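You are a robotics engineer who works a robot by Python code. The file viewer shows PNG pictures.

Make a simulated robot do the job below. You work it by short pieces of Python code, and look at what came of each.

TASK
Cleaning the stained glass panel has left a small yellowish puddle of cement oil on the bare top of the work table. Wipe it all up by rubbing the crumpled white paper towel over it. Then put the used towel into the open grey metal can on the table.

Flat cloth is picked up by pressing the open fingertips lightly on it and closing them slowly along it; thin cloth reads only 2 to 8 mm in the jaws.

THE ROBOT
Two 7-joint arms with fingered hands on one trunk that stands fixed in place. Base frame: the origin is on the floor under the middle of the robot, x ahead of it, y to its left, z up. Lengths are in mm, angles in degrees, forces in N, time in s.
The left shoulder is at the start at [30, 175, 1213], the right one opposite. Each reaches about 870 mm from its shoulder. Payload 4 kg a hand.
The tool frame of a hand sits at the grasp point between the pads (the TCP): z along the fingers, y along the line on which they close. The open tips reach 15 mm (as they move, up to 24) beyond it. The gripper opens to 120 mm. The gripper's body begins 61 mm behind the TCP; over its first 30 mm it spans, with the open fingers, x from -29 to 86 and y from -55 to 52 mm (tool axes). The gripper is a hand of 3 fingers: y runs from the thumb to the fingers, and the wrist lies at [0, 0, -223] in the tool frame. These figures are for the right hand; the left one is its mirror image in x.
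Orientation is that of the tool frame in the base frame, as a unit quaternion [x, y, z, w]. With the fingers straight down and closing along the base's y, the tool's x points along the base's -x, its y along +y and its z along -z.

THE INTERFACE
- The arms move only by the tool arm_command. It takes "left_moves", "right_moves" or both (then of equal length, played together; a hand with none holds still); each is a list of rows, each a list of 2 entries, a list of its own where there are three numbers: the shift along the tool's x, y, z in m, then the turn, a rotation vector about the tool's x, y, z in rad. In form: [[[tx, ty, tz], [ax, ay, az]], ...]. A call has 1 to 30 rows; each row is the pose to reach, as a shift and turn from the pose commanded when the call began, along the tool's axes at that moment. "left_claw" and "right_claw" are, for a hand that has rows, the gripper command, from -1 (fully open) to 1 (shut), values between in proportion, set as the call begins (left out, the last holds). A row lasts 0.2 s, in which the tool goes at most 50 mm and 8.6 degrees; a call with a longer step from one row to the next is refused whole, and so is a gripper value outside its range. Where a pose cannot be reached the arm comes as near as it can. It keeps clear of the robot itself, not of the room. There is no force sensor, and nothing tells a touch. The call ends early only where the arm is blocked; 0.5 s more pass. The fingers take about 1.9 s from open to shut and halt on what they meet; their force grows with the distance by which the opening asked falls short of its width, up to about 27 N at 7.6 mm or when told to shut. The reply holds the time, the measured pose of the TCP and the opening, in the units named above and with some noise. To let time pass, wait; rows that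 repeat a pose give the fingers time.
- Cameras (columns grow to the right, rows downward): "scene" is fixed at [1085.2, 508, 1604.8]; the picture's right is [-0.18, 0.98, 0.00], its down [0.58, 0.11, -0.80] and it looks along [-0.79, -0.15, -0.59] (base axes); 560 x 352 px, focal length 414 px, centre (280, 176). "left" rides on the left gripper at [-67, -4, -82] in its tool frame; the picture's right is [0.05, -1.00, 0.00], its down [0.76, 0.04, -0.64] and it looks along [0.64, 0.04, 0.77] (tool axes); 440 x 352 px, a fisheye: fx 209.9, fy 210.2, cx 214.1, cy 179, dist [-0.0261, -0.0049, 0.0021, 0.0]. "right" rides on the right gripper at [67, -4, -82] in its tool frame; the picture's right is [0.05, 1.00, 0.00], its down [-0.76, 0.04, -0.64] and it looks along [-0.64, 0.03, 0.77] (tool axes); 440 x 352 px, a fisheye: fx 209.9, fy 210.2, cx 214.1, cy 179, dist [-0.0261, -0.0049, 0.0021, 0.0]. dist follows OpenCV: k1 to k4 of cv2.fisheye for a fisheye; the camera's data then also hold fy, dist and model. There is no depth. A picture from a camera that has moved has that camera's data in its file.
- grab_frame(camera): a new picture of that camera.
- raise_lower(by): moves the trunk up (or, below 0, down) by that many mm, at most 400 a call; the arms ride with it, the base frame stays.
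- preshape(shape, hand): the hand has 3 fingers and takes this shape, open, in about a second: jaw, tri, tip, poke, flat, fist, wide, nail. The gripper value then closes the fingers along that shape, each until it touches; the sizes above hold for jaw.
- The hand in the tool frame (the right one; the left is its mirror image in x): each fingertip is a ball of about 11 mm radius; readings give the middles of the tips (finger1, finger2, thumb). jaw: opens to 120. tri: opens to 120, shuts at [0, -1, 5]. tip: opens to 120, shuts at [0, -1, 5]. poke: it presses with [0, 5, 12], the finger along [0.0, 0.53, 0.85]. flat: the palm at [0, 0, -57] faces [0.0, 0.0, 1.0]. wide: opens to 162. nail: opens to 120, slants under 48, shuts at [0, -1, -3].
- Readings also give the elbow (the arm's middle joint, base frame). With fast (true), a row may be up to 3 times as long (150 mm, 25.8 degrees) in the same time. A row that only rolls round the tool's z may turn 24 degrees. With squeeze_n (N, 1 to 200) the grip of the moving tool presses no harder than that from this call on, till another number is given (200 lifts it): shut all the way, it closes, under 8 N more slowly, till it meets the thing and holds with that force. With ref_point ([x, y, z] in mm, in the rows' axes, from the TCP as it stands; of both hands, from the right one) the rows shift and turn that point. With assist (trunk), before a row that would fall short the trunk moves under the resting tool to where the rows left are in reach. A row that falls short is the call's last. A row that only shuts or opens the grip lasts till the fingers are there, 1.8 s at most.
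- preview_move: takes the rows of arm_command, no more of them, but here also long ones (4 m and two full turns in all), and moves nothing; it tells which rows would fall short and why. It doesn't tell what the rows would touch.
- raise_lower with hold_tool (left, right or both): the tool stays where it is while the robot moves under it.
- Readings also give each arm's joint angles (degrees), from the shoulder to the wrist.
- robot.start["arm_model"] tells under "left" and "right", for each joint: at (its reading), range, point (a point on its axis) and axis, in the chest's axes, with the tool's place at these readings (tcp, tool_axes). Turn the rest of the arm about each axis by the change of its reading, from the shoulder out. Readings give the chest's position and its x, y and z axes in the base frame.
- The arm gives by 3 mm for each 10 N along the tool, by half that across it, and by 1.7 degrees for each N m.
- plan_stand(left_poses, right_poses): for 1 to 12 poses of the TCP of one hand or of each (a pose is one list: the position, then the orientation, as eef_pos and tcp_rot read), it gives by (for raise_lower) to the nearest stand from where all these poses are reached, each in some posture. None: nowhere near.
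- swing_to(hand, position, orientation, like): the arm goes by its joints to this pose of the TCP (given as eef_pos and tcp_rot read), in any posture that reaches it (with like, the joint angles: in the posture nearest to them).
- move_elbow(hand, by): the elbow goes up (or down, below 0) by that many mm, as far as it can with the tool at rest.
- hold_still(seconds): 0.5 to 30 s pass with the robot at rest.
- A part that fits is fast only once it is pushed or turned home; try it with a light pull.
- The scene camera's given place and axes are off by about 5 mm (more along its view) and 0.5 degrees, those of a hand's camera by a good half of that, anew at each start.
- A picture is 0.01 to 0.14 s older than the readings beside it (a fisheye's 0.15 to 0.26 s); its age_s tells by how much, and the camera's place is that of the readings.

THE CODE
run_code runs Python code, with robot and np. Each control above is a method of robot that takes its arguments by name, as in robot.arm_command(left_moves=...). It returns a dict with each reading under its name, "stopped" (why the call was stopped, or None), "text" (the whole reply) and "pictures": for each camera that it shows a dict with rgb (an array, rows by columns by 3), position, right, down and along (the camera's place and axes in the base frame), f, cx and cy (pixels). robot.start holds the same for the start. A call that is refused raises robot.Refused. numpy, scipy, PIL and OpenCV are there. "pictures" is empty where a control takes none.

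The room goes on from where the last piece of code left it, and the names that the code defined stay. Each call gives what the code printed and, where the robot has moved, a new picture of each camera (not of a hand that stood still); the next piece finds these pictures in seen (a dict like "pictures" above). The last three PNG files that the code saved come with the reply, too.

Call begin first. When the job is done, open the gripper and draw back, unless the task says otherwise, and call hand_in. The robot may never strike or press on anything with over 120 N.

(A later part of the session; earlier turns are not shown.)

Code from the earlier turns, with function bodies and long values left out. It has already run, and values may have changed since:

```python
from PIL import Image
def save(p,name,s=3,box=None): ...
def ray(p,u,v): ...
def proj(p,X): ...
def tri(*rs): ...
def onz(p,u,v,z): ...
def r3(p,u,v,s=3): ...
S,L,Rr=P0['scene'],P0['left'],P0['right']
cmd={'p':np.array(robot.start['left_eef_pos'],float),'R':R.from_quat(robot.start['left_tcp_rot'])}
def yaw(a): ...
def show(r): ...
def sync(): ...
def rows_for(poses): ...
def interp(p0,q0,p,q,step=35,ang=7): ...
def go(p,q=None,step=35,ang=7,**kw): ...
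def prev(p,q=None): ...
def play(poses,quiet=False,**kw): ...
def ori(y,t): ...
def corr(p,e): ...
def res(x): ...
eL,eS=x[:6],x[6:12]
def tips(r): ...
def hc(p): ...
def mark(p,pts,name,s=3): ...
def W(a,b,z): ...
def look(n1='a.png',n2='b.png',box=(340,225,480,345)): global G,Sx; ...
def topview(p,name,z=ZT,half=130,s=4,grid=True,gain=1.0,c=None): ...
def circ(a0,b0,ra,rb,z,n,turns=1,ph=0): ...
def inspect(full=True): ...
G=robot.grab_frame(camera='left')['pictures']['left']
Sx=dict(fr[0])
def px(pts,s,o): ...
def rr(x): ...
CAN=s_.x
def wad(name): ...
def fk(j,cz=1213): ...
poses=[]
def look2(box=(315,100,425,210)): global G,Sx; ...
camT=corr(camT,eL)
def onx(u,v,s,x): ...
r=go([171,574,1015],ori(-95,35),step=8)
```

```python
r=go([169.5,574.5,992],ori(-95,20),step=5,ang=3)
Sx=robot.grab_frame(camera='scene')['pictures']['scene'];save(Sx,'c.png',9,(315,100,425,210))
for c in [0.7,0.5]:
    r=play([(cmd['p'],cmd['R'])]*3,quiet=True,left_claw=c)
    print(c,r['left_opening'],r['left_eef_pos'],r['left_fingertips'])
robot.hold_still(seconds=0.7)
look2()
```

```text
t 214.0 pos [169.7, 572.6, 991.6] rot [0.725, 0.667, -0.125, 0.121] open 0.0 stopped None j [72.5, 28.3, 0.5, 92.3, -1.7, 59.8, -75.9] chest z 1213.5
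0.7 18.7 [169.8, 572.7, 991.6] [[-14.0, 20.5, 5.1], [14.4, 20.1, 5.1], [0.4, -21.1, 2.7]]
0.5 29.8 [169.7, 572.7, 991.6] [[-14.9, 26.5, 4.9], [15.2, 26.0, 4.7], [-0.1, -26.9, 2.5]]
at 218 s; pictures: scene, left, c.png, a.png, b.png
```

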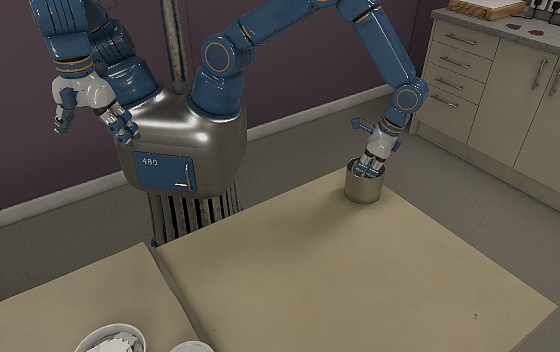

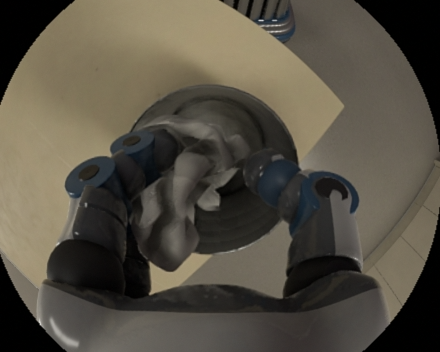

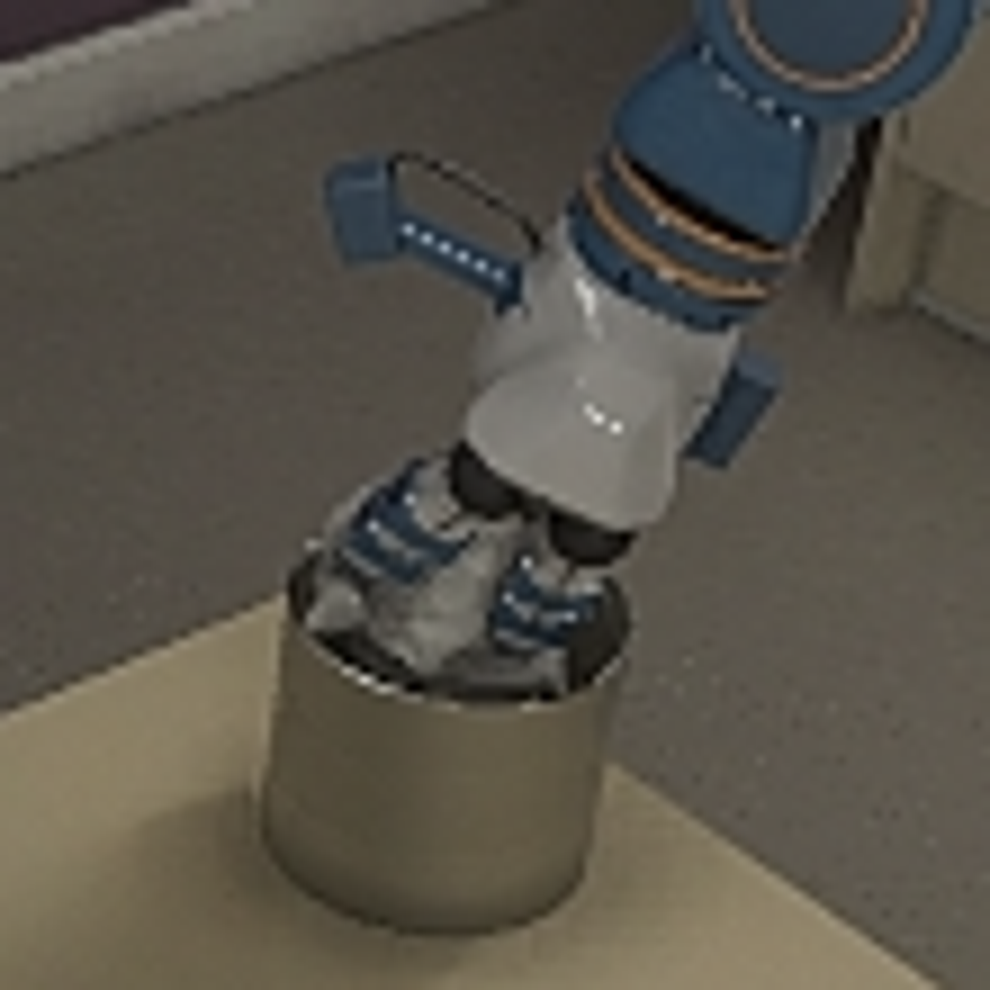

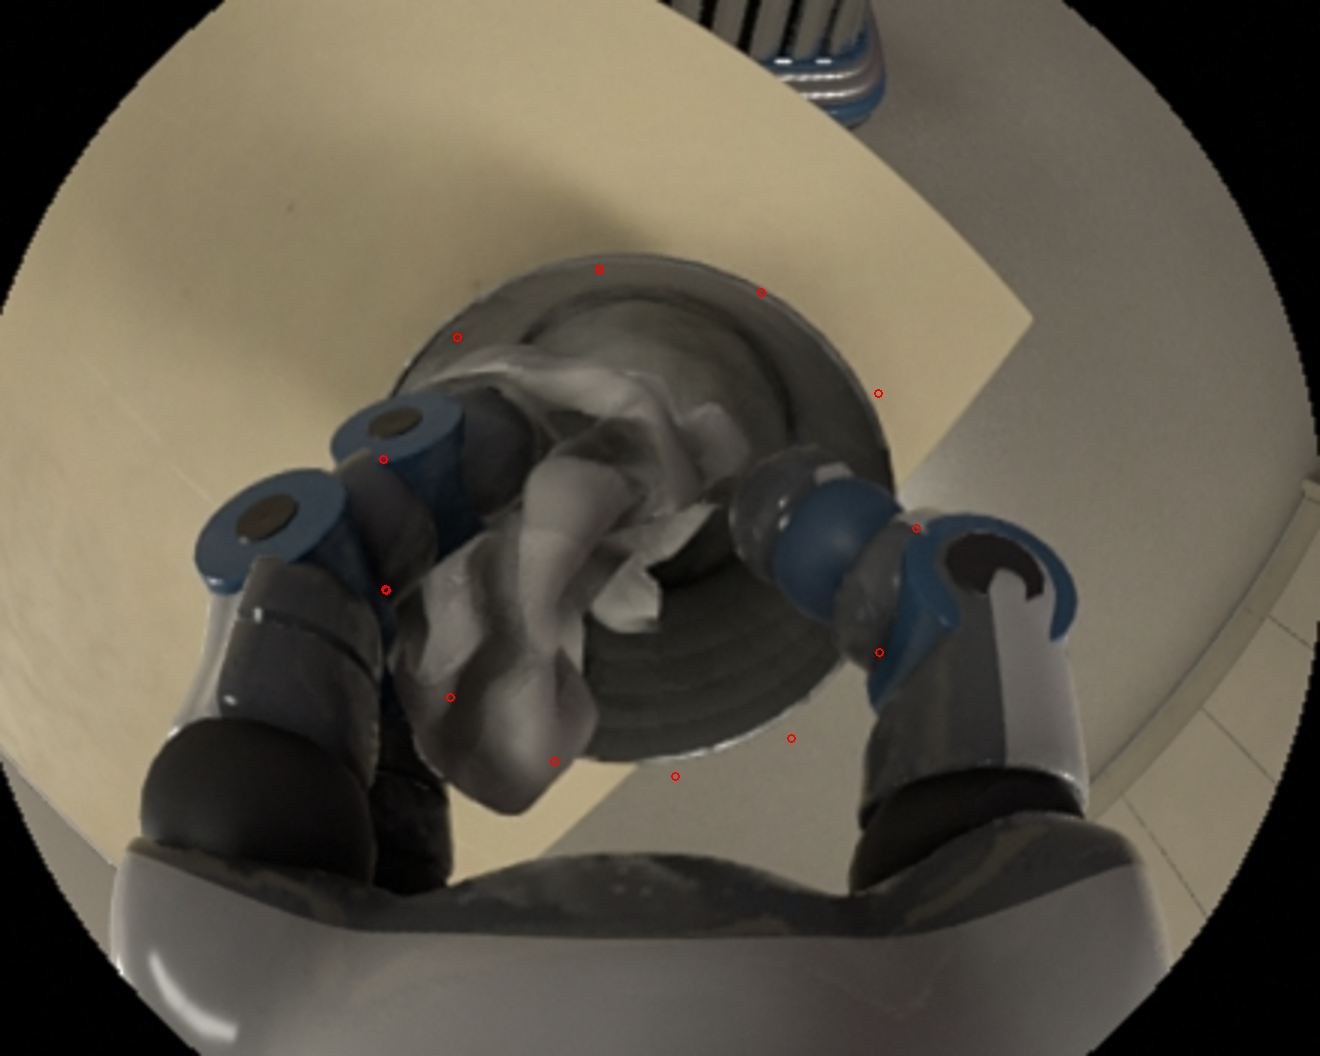

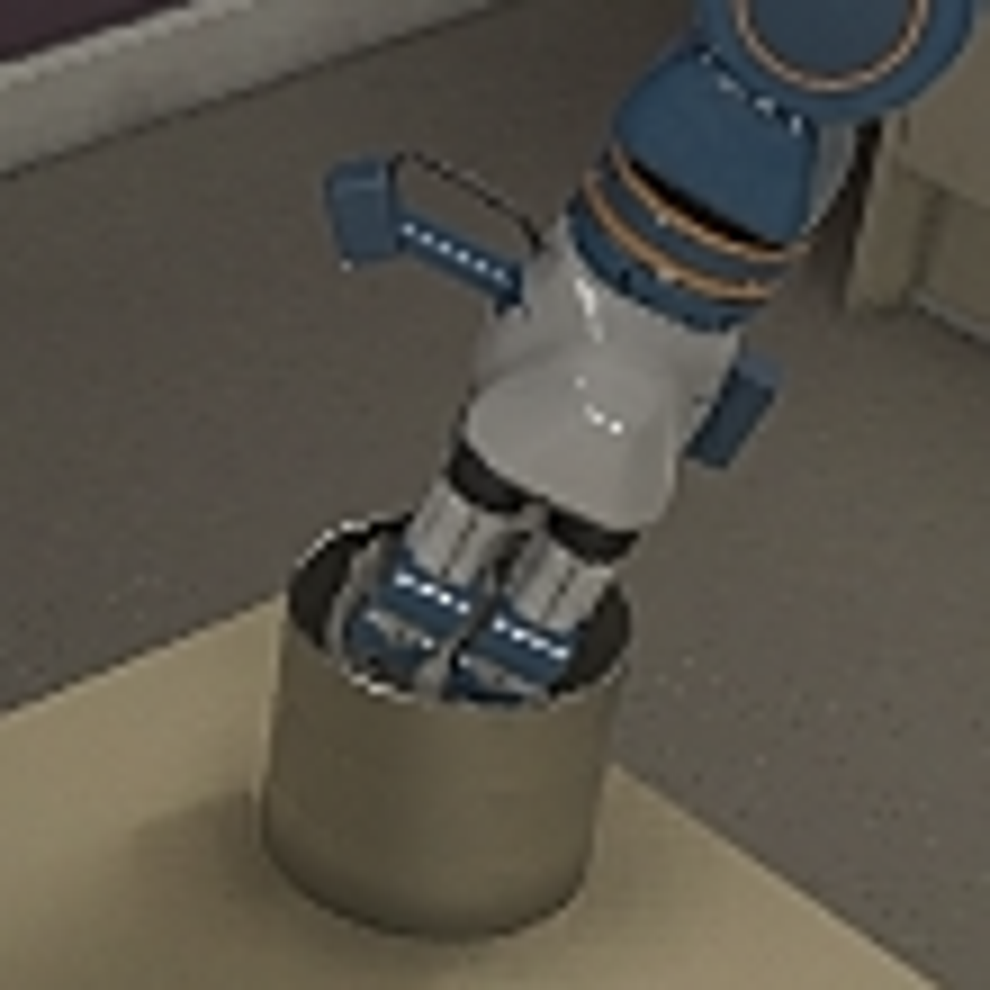

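```python
r=go([164,574,1006],step=5)
for c,x in [(0.2,156),(-0.1,146),(-0.4,137)]:
    r=play(interp(cmd['p'],cmd['R'],[x,574+(164-x)*0.087,1006],cmd['R'],step=5),quiet=True,left_claw=c)
    print(c,r['left_opening'],r['left_eef_pos'],tips(r).round())
robot.hold_still(seconds=1.5)
look2()
```

```text
t 219.3 pos [164.5, 571.2, 1005.1] rot [0.725, 0.667, -0.126, 0.121] open 30.1 stopped None j [72.9, 26.3, 0.4, 93.1, -1.6, 61.0, -76.4] chest z 1213.5
0.2 46.6 [156.5, 570.4, 1005.2] [[ 188.  552. 1005.]
 [ 191.  580.  996.]
 [ 121.  571. 1002.]]
-0.1 65.4 [146.1, 572.0, 1005.6] [[ 187.  552. 1007.]
 [ 190.  581.  996.]
 [ 101.  575. 1003.]]
-0.4 84.1 [137.2, 572.0, 1005.2] [[ 188.  551. 1006.]
 [ 190.  580.  995.]
 [  84.  576. 1001.]]
at 224 s; pictures: scene, left, a.png, b.png
```

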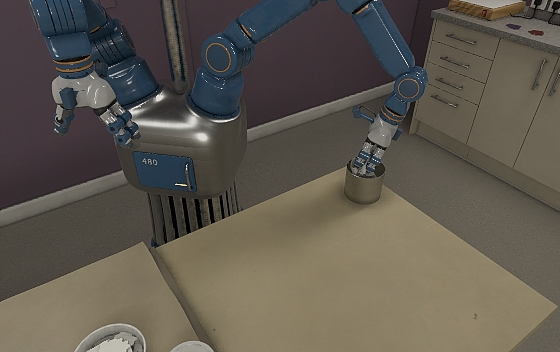

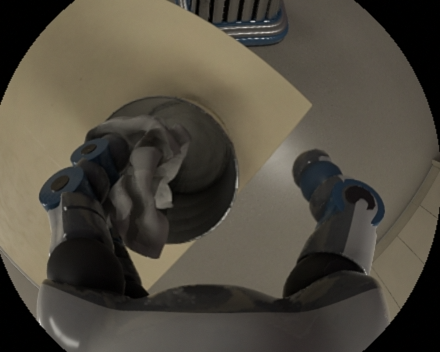

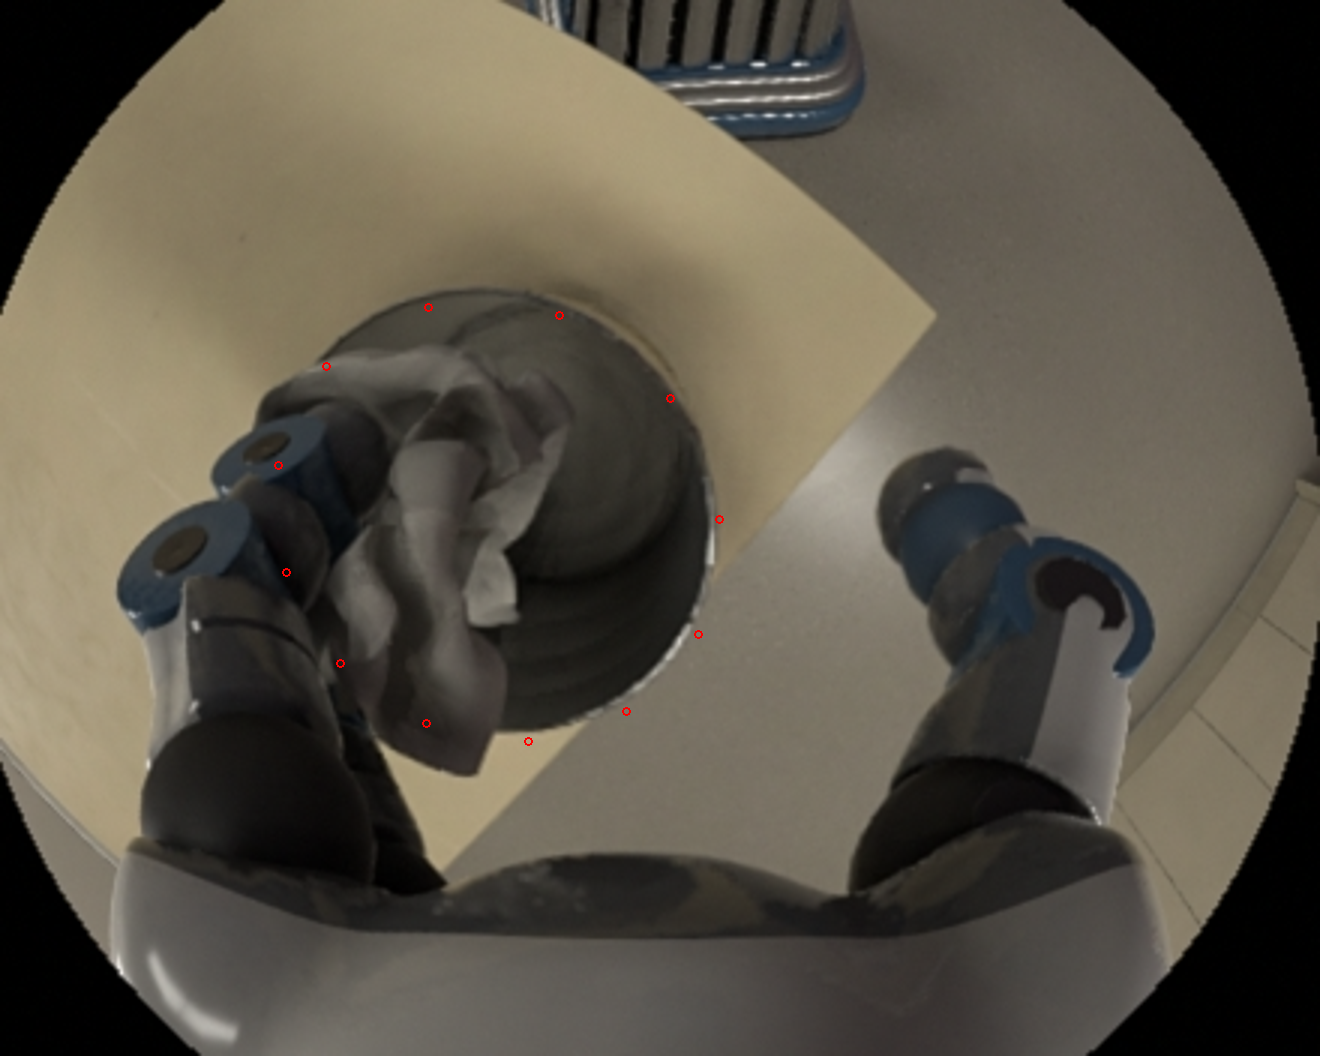

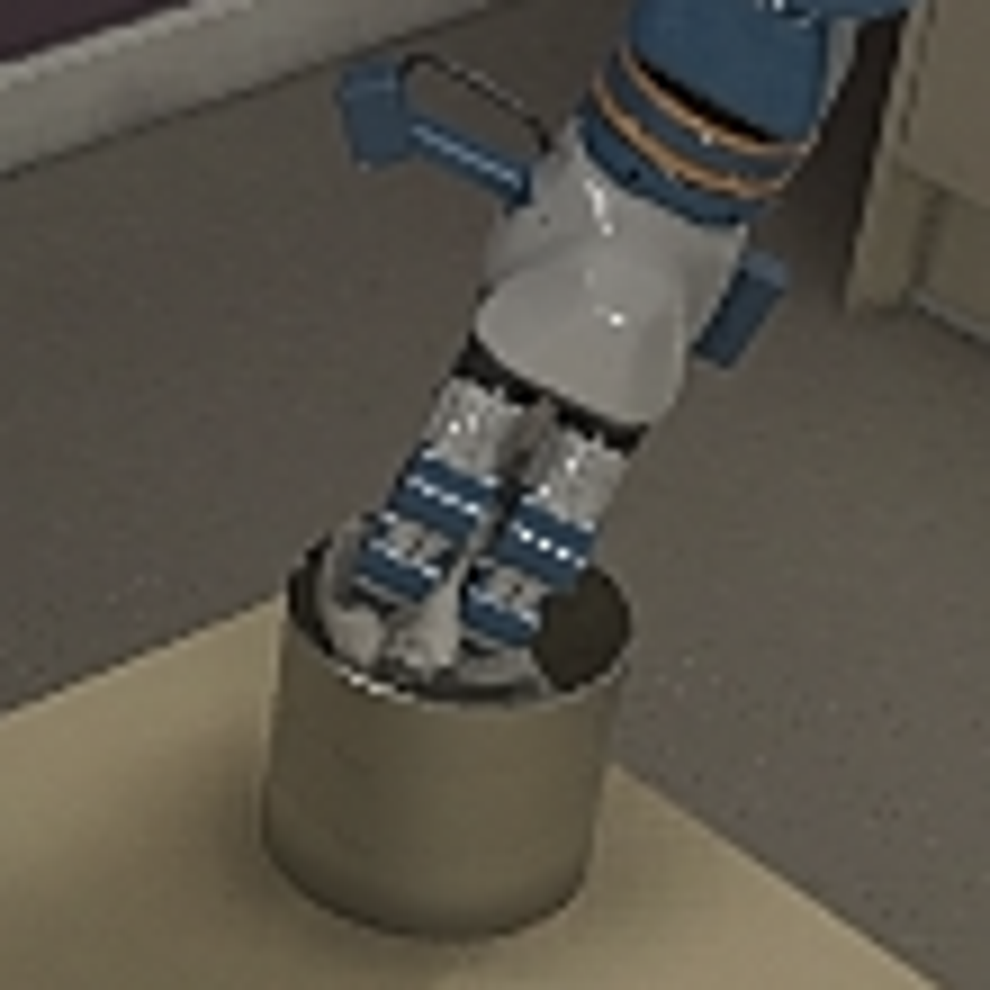

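```python
for i,sh in enumerate(['poke','tri','tip','wide','flat','fist','nail','jaw']):
    q=robot.preshape(shape=sh,hand='right')
    print(sh,q['right_opening'],q['right_fingertips'])
    if sh in('poke','tip'):
        save(robot.grab_frame(camera='right')['pictures']['right'],'a.png' if sh=='poke' else 'c.png',2)
G=robot.grab_frame(camera='left')['pictures']['left'];save(G,'b.png',2)
```

```text
poke 0.0 [[15.6, 25.9, -15.7], [-14.9, 26.2, -15.8], [0.4, -0.5, 1.1]]
tri 119.4 [[15.4, 67.8, 5.8], [-14.7, 66.6, 5.7], [0.1, -67.0, 5.8]]
tip 119.5 [[15.0, 71.4, 5.2], [-15.7, 69.5, 4.8], [-0.2, -72.6, 3.1]]
wide 159.3 [[15.0, 90.5, -8.5], [-15.0, 89.2, -9.2], [0.5, -91.1, -12.0]]
flat 0.4 [[11.6, 29.7, 14.2], [-14.7, 29.0, 11.9], [-0.5, 2.8, -0.3]]
fist 0.4 [[15.1, -11.8, -61.8], [-15.9, -11.5, -61.8], [0.0, -16.3, 5.3]]
nail 118.7 [[15.1, 52.4, 10.1], [-15.5, 51.0, 11.3], [-0.2, -68.6, 3.6]]
jaw 119.2 [[15.0, 69.7, 4.7], [-14.8, 70.0, 5.2], [0.0, -71.5, 3.4]]
at 231 s; pictures: scene, a.png, c.png, b.png
```

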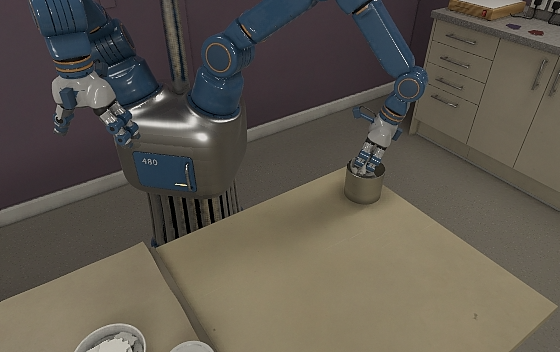

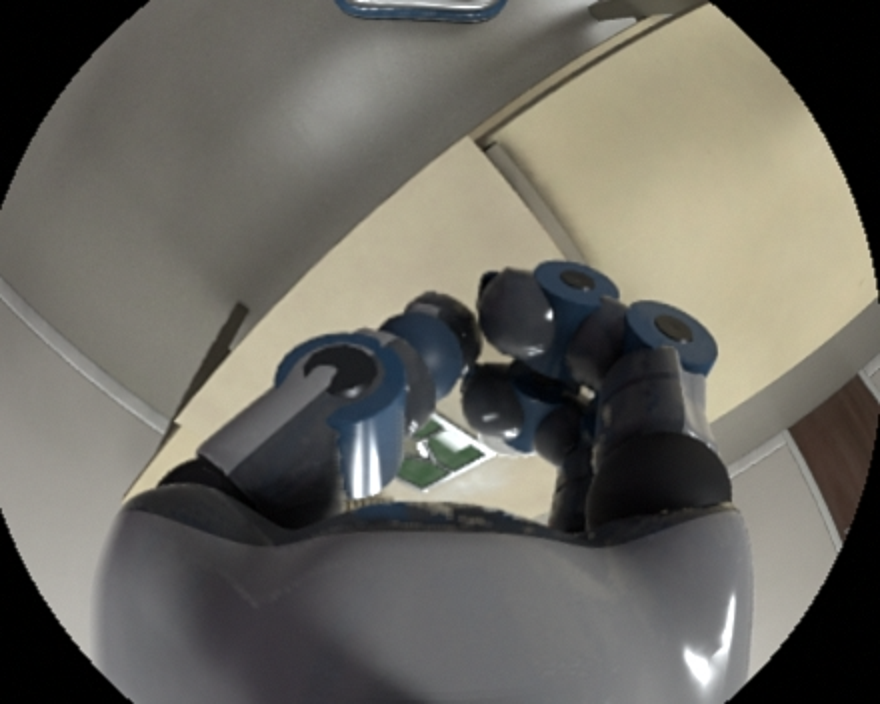

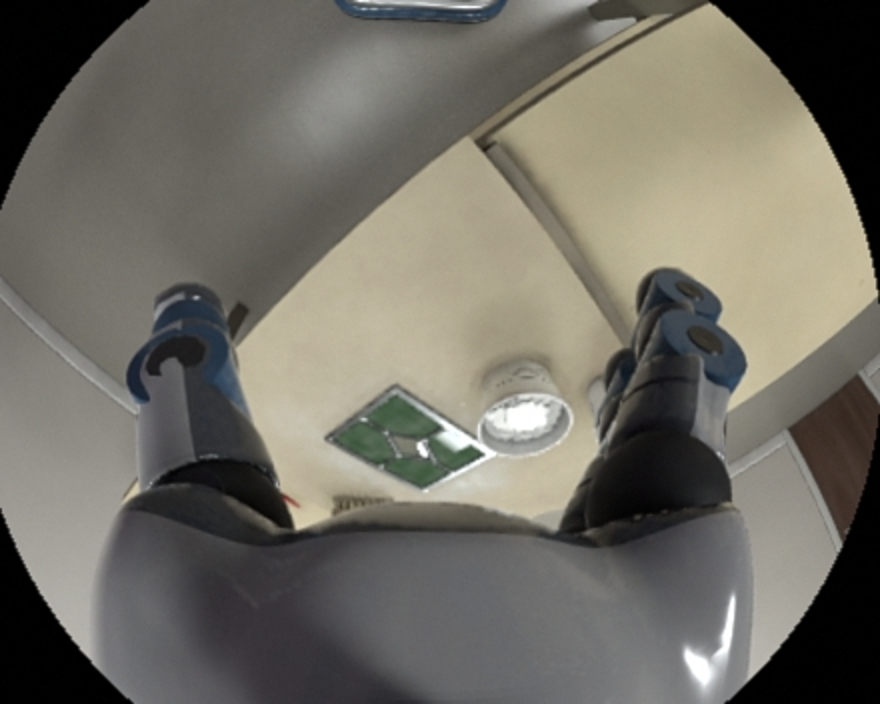

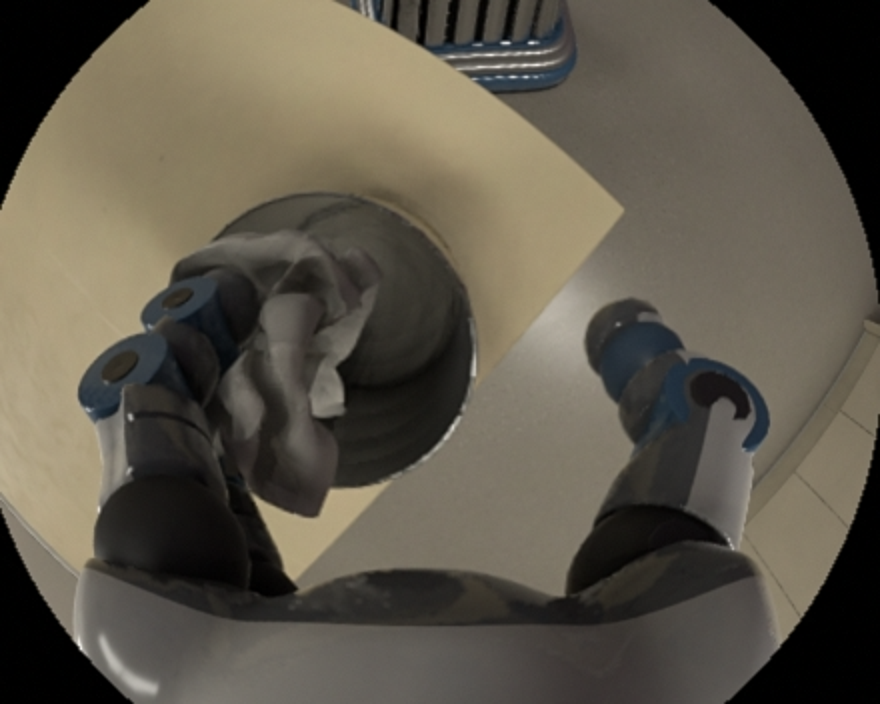

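```python
r=go([138,580,1010],step=5)
for c,x in [(-0.1,147),(0.2,157),(0.45,163)]:
    r=play(interp(cmd['p'],cmd['R'],[x,578,1010],cmd['R'],step=4),quiet=True,left_claw=c)
    print(c,r['left_opening'],r['left_eef_pos'],r['left_fingertips'])
q=robot.preshape(shape='flat',hand='left');print(q['left_fingertips'])
robot.hold_still(seconds=0.5)
G=robot.grab_frame(camera='left')['pictures']['left'];save(G,'c.png',2)
q=robot.preshape(shape='poke',hand='left');print(q['left_fingertips'])
robot.hold_still(seconds=0.7)
look2()
```

```text
t 232.1 pos [138.1, 576.5, 1007.6] rot [0.725, 0.667, -0.126, 0.121] open 84.3 stopped None j [75.6, 25.4, -0.3, 93.6, -1.3, 61.4, -79.9] chest z 1213.5
-0.1 63.5 [146.9, 573.8, 1008.6] [[-15.5, 42.7, 4.5], [14.6, 42.0, 4.4], [0.5, -44.1, 2.7]]
0.2 46.6 [156.9, 575.8, 1007.0] [[-14.6, 34.4, 4.0], [14.5, 34.3, 4.3], [0.5, -32.6, 2.9]]
0.45 37.1 [163.8, 575.1, 1008.0] [[-15.1, 28.5, 4.4], [14.7, 29.6, 3.3], [0.3, -29.1, 2.8]]
[[-13.5, 25.2, 10.9], [15.1, 25.4, 10.9], [0.3, 7.7, -4.9]]
[[-14.9, 25.9, -15.1], [16.0, 26.7, -14.7], [0.4, 2.5, 0.3]]
at 239 s; pictures: scene, left, c.png, a.png, b.png
```

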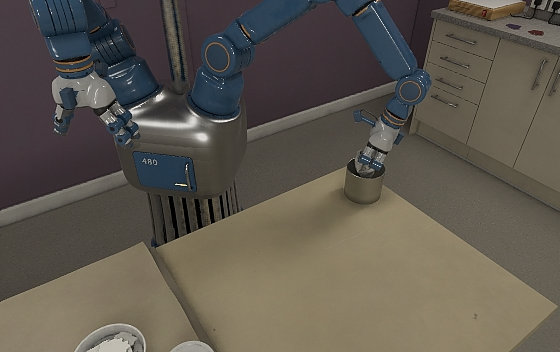

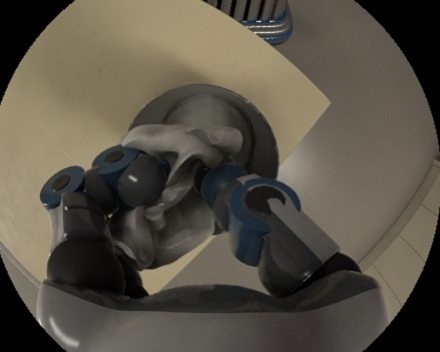

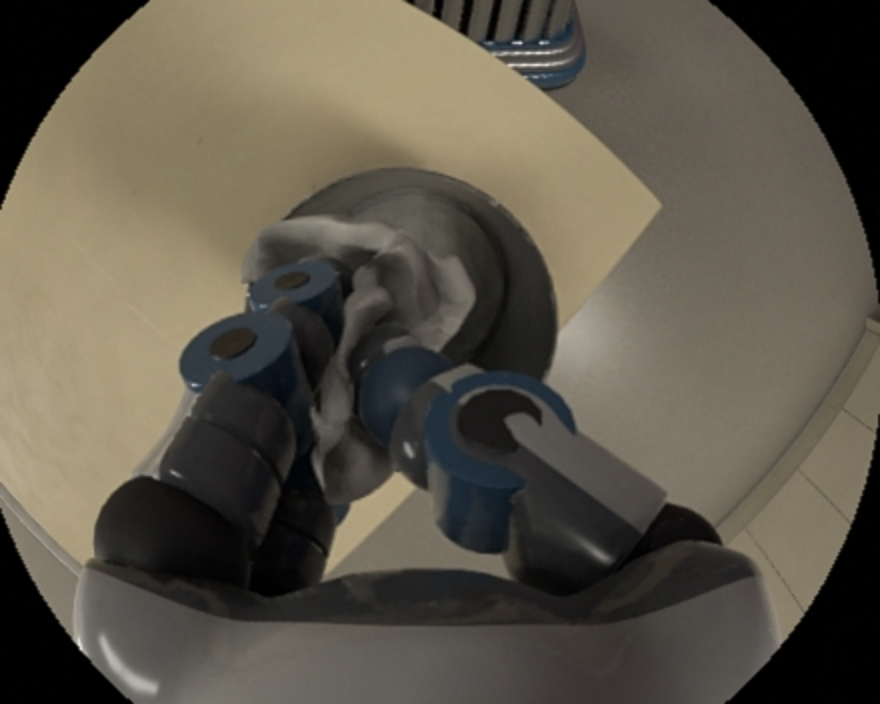

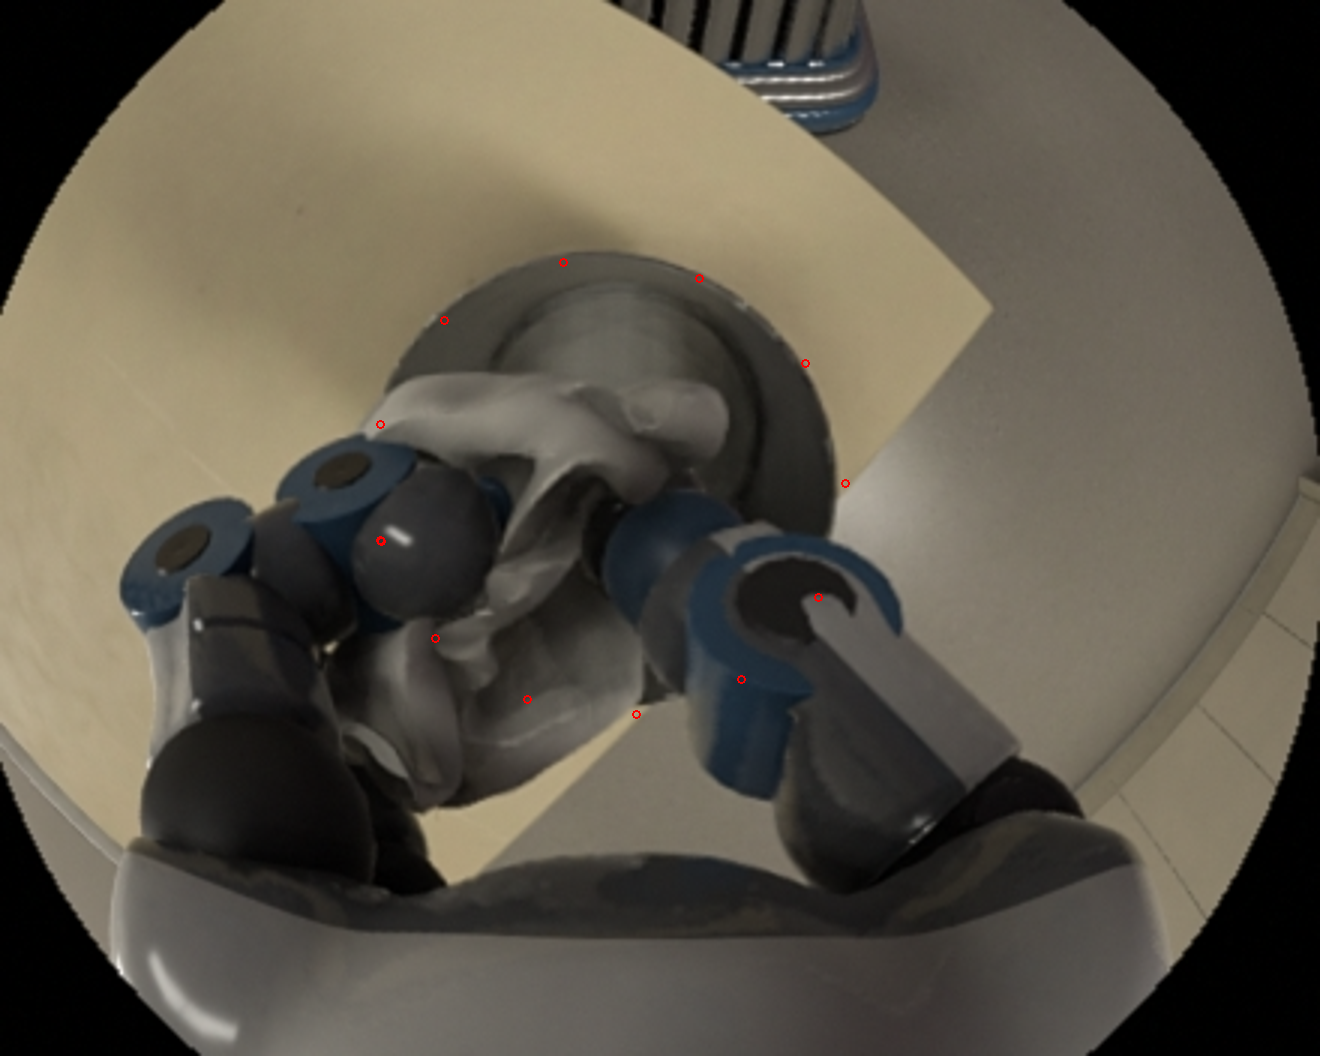

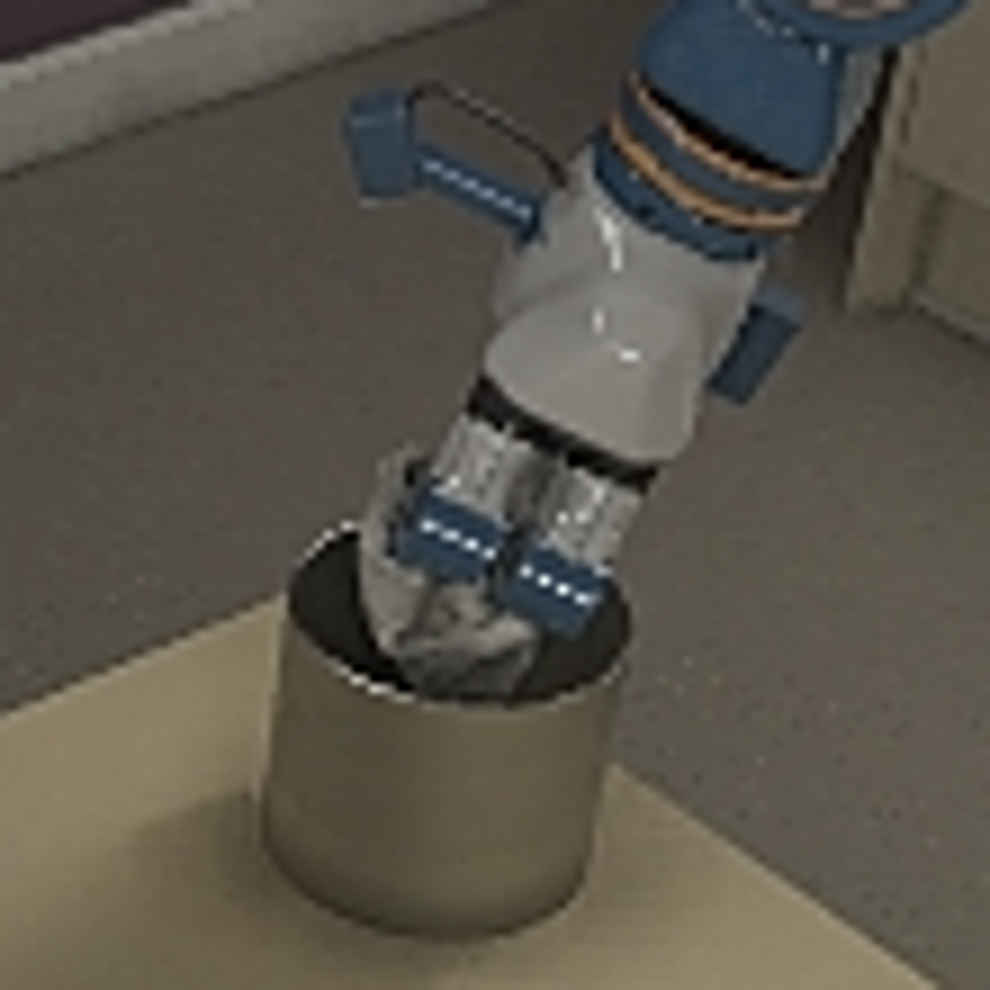

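```python
ims=[];ims2=[]
for sh in ['flat','poke','flat','poke','flat']:
    q=robot.preshape(shape=sh,hand='left');print(sh,q['left_fingertips'])
    robot.hold_still(seconds=0.5)
    G=robot.grab_frame(camera='left')['pictures']['left'];ims.append(G['rgb'][70:300,70:330])
    Sx=robot.grab_frame(camera='scene')['pictures']['scene'];ims2.append(Sx['rgb'][135:205,340:395])
def mont(ims,name,s,nc=3):
    ims=list(ims)
    while len(ims)%nc: ims.append(ims[0]*0)
    M=np.vstack([np.hstack(ims[i:i+nc]) for i in range(0,len(ims),nc)])
    M=(255*(M/255.)**0.75).astype('u1')
    im=Image.fromarray(M);im.resize((im.width*s,im.height*s),Image.BICUBIC).save(name)
mont(ims,'a.png',2);mont(ims2,'b.png',8)
```

```text
flat [[-13.0, 25.0, 11.4], [16.0, 26.9, 12.2], [0.1, 7.8, -4.8]]
poke [[-15.4, 26.0, -14.7], [15.1, 25.4, -14.8], [0.5, -0.2, 0.8]]
flat [[-12.2, 25.9, 11.2], [15.7, 26.3, 11.2], [-0.3, 6.8, -4.0]]
poke [[-15.6, 25.8, -15.7], [14.6, 25.7, -15.6], [-0.1, 1.2, 0.3]]
flat [[-12.1, 26.2, 12.4], [15.4, 27.2, 12.5], [0.0, 10.6, -5.9]]
at 247 s; pictures: scene, left, a.png, b.png
```

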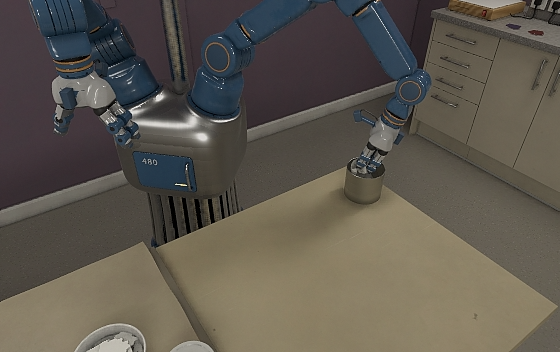

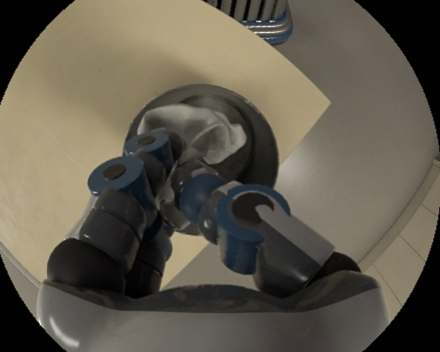

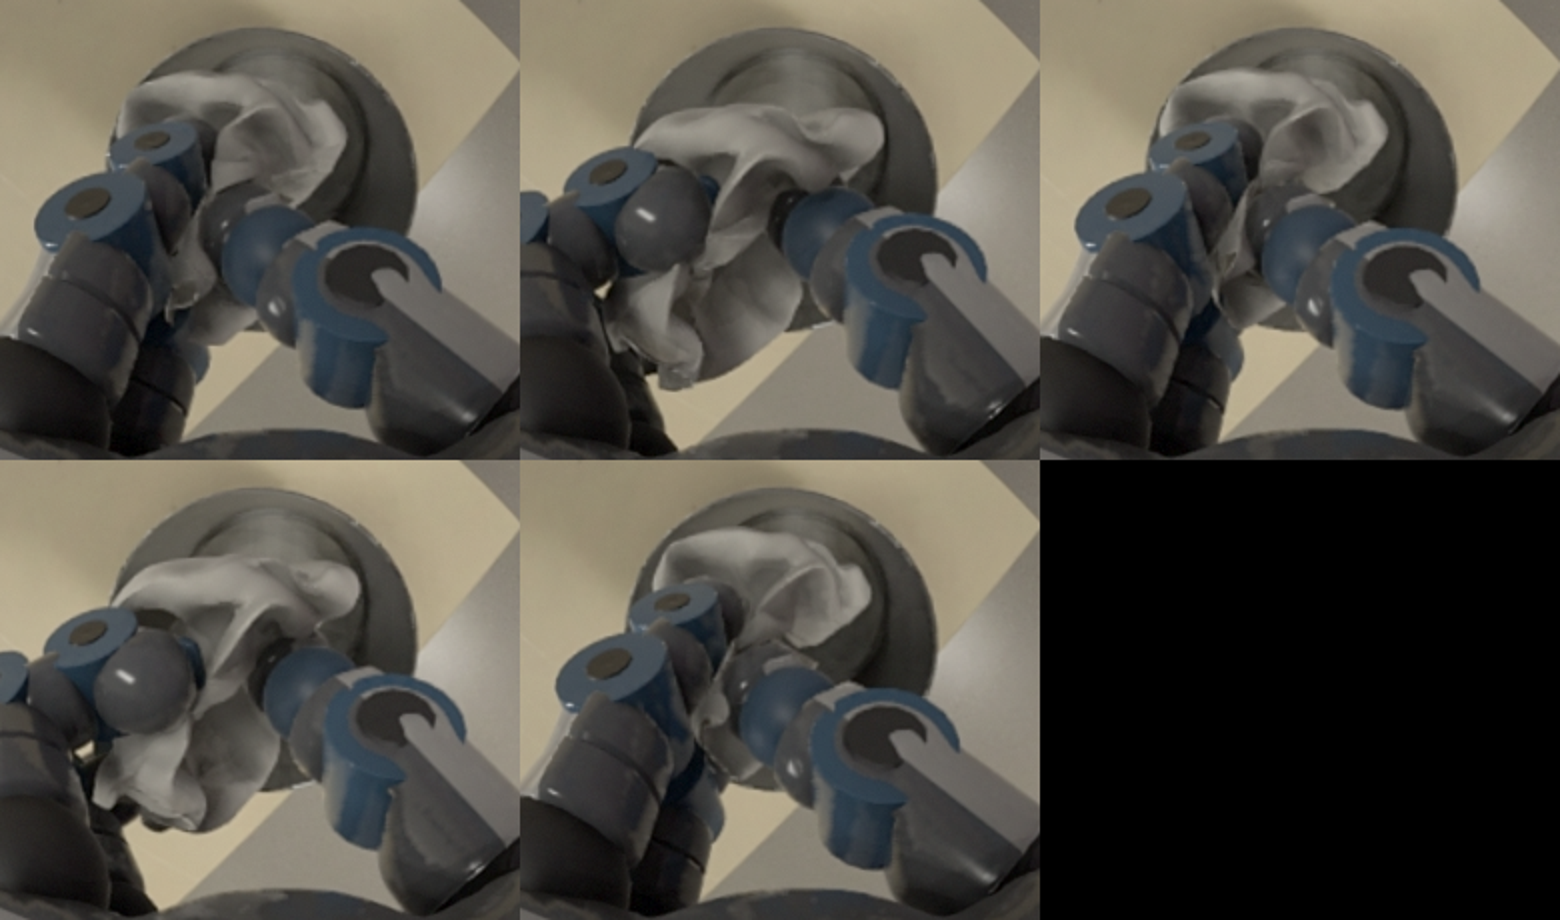

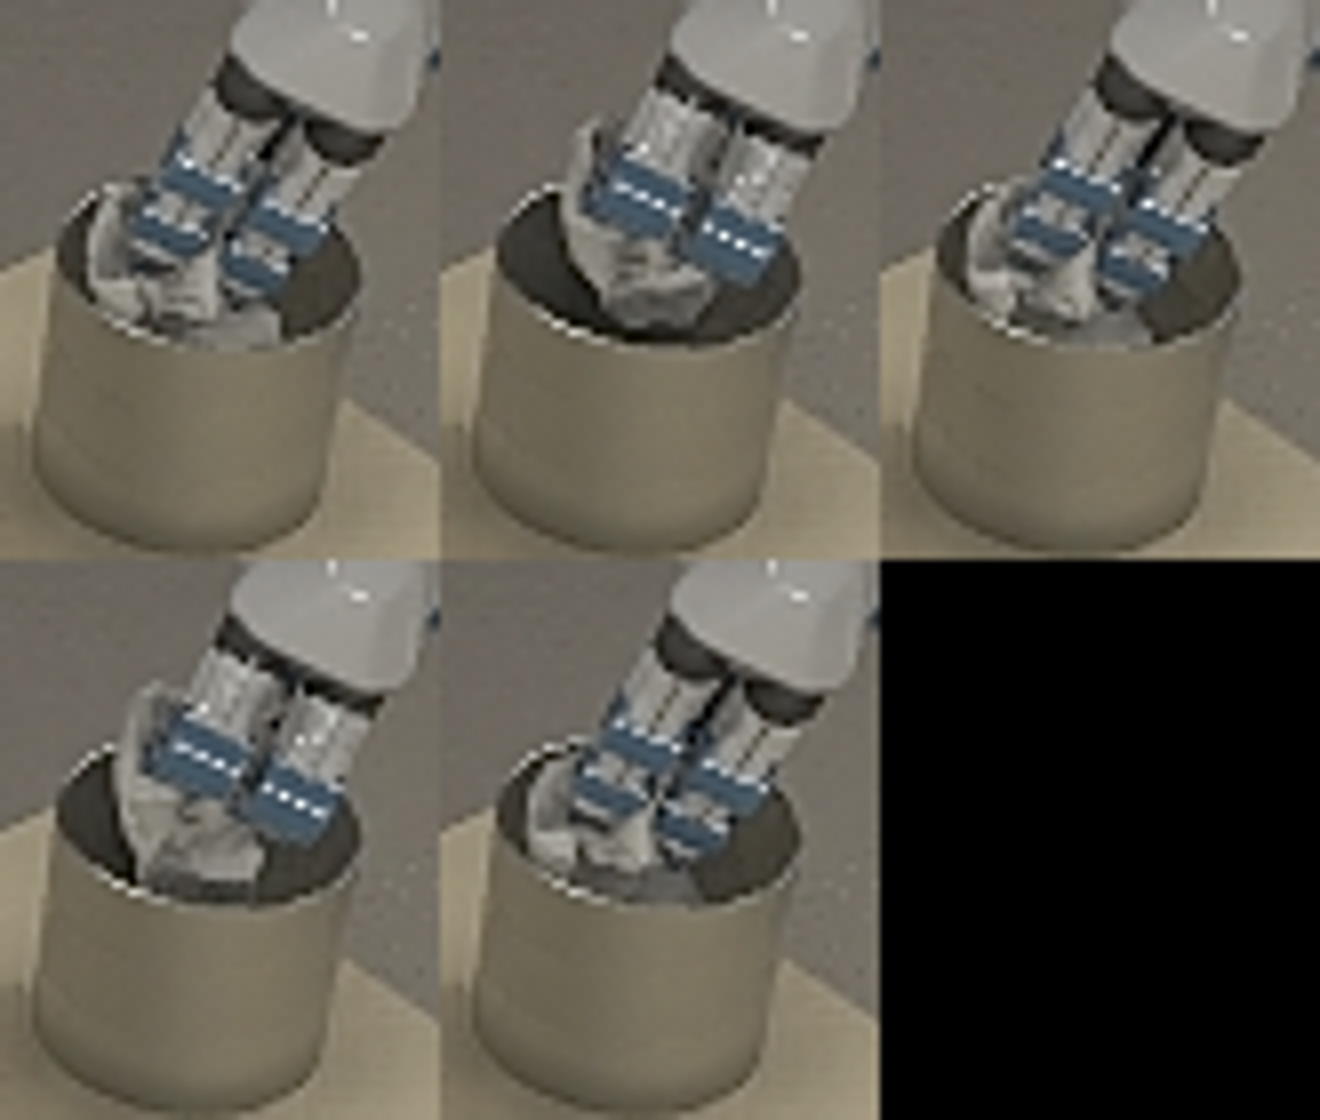

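```python
ims=[];ims2=[]
def snap():
    global G,Sx
    G=robot.grab_frame(camera='left')['pictures']['left'];ims.append(G['rgb'][70:300,70:330])
    Sx=robot.grab_frame(camera='scene')['pictures']['scene'];ims2.append(Sx['rgb'][135:205,340:395])
for i in range(6):
    q=robot.preshape(shape='poke',hand='left')
    robot.hold_still(seconds=0.5)
    snap()
    q=robot.preshape(shape='flat',hand='left');print(q['left_fingertips'])
mont(ims,'a.png',2);mont(ims2,'b.png',8)
```

```text
[[-12.1, 25.9, 11.1], [15.0, 25.7, 11.8], [-0.3, 10.0, -5.7]]
[[-12.7, 25.8, 11.5], [16.3, 24.4, 11.0], [0.5, 9.3, -5.6]]
[[-11.8, 24.2, 11.1], [16.6, 24.7, 12.1], [-0.1, 9.3, -6.1]]
[[-11.5, 25.2, 11.9], [15.3, 25.0, 10.9], [0.5, 8.7, -4.9]]
[[-12.2, 25.0, 10.7], [15.8, 25.8, 12.3], [0.3, 10.2, -5.6]]
[[-13.8, 25.4, 11.4], [16.4, 25.7, 11.9], [-0.2, 8.7, -5.0]]
at 261 s; pictures: scene, a.png, b.png
```

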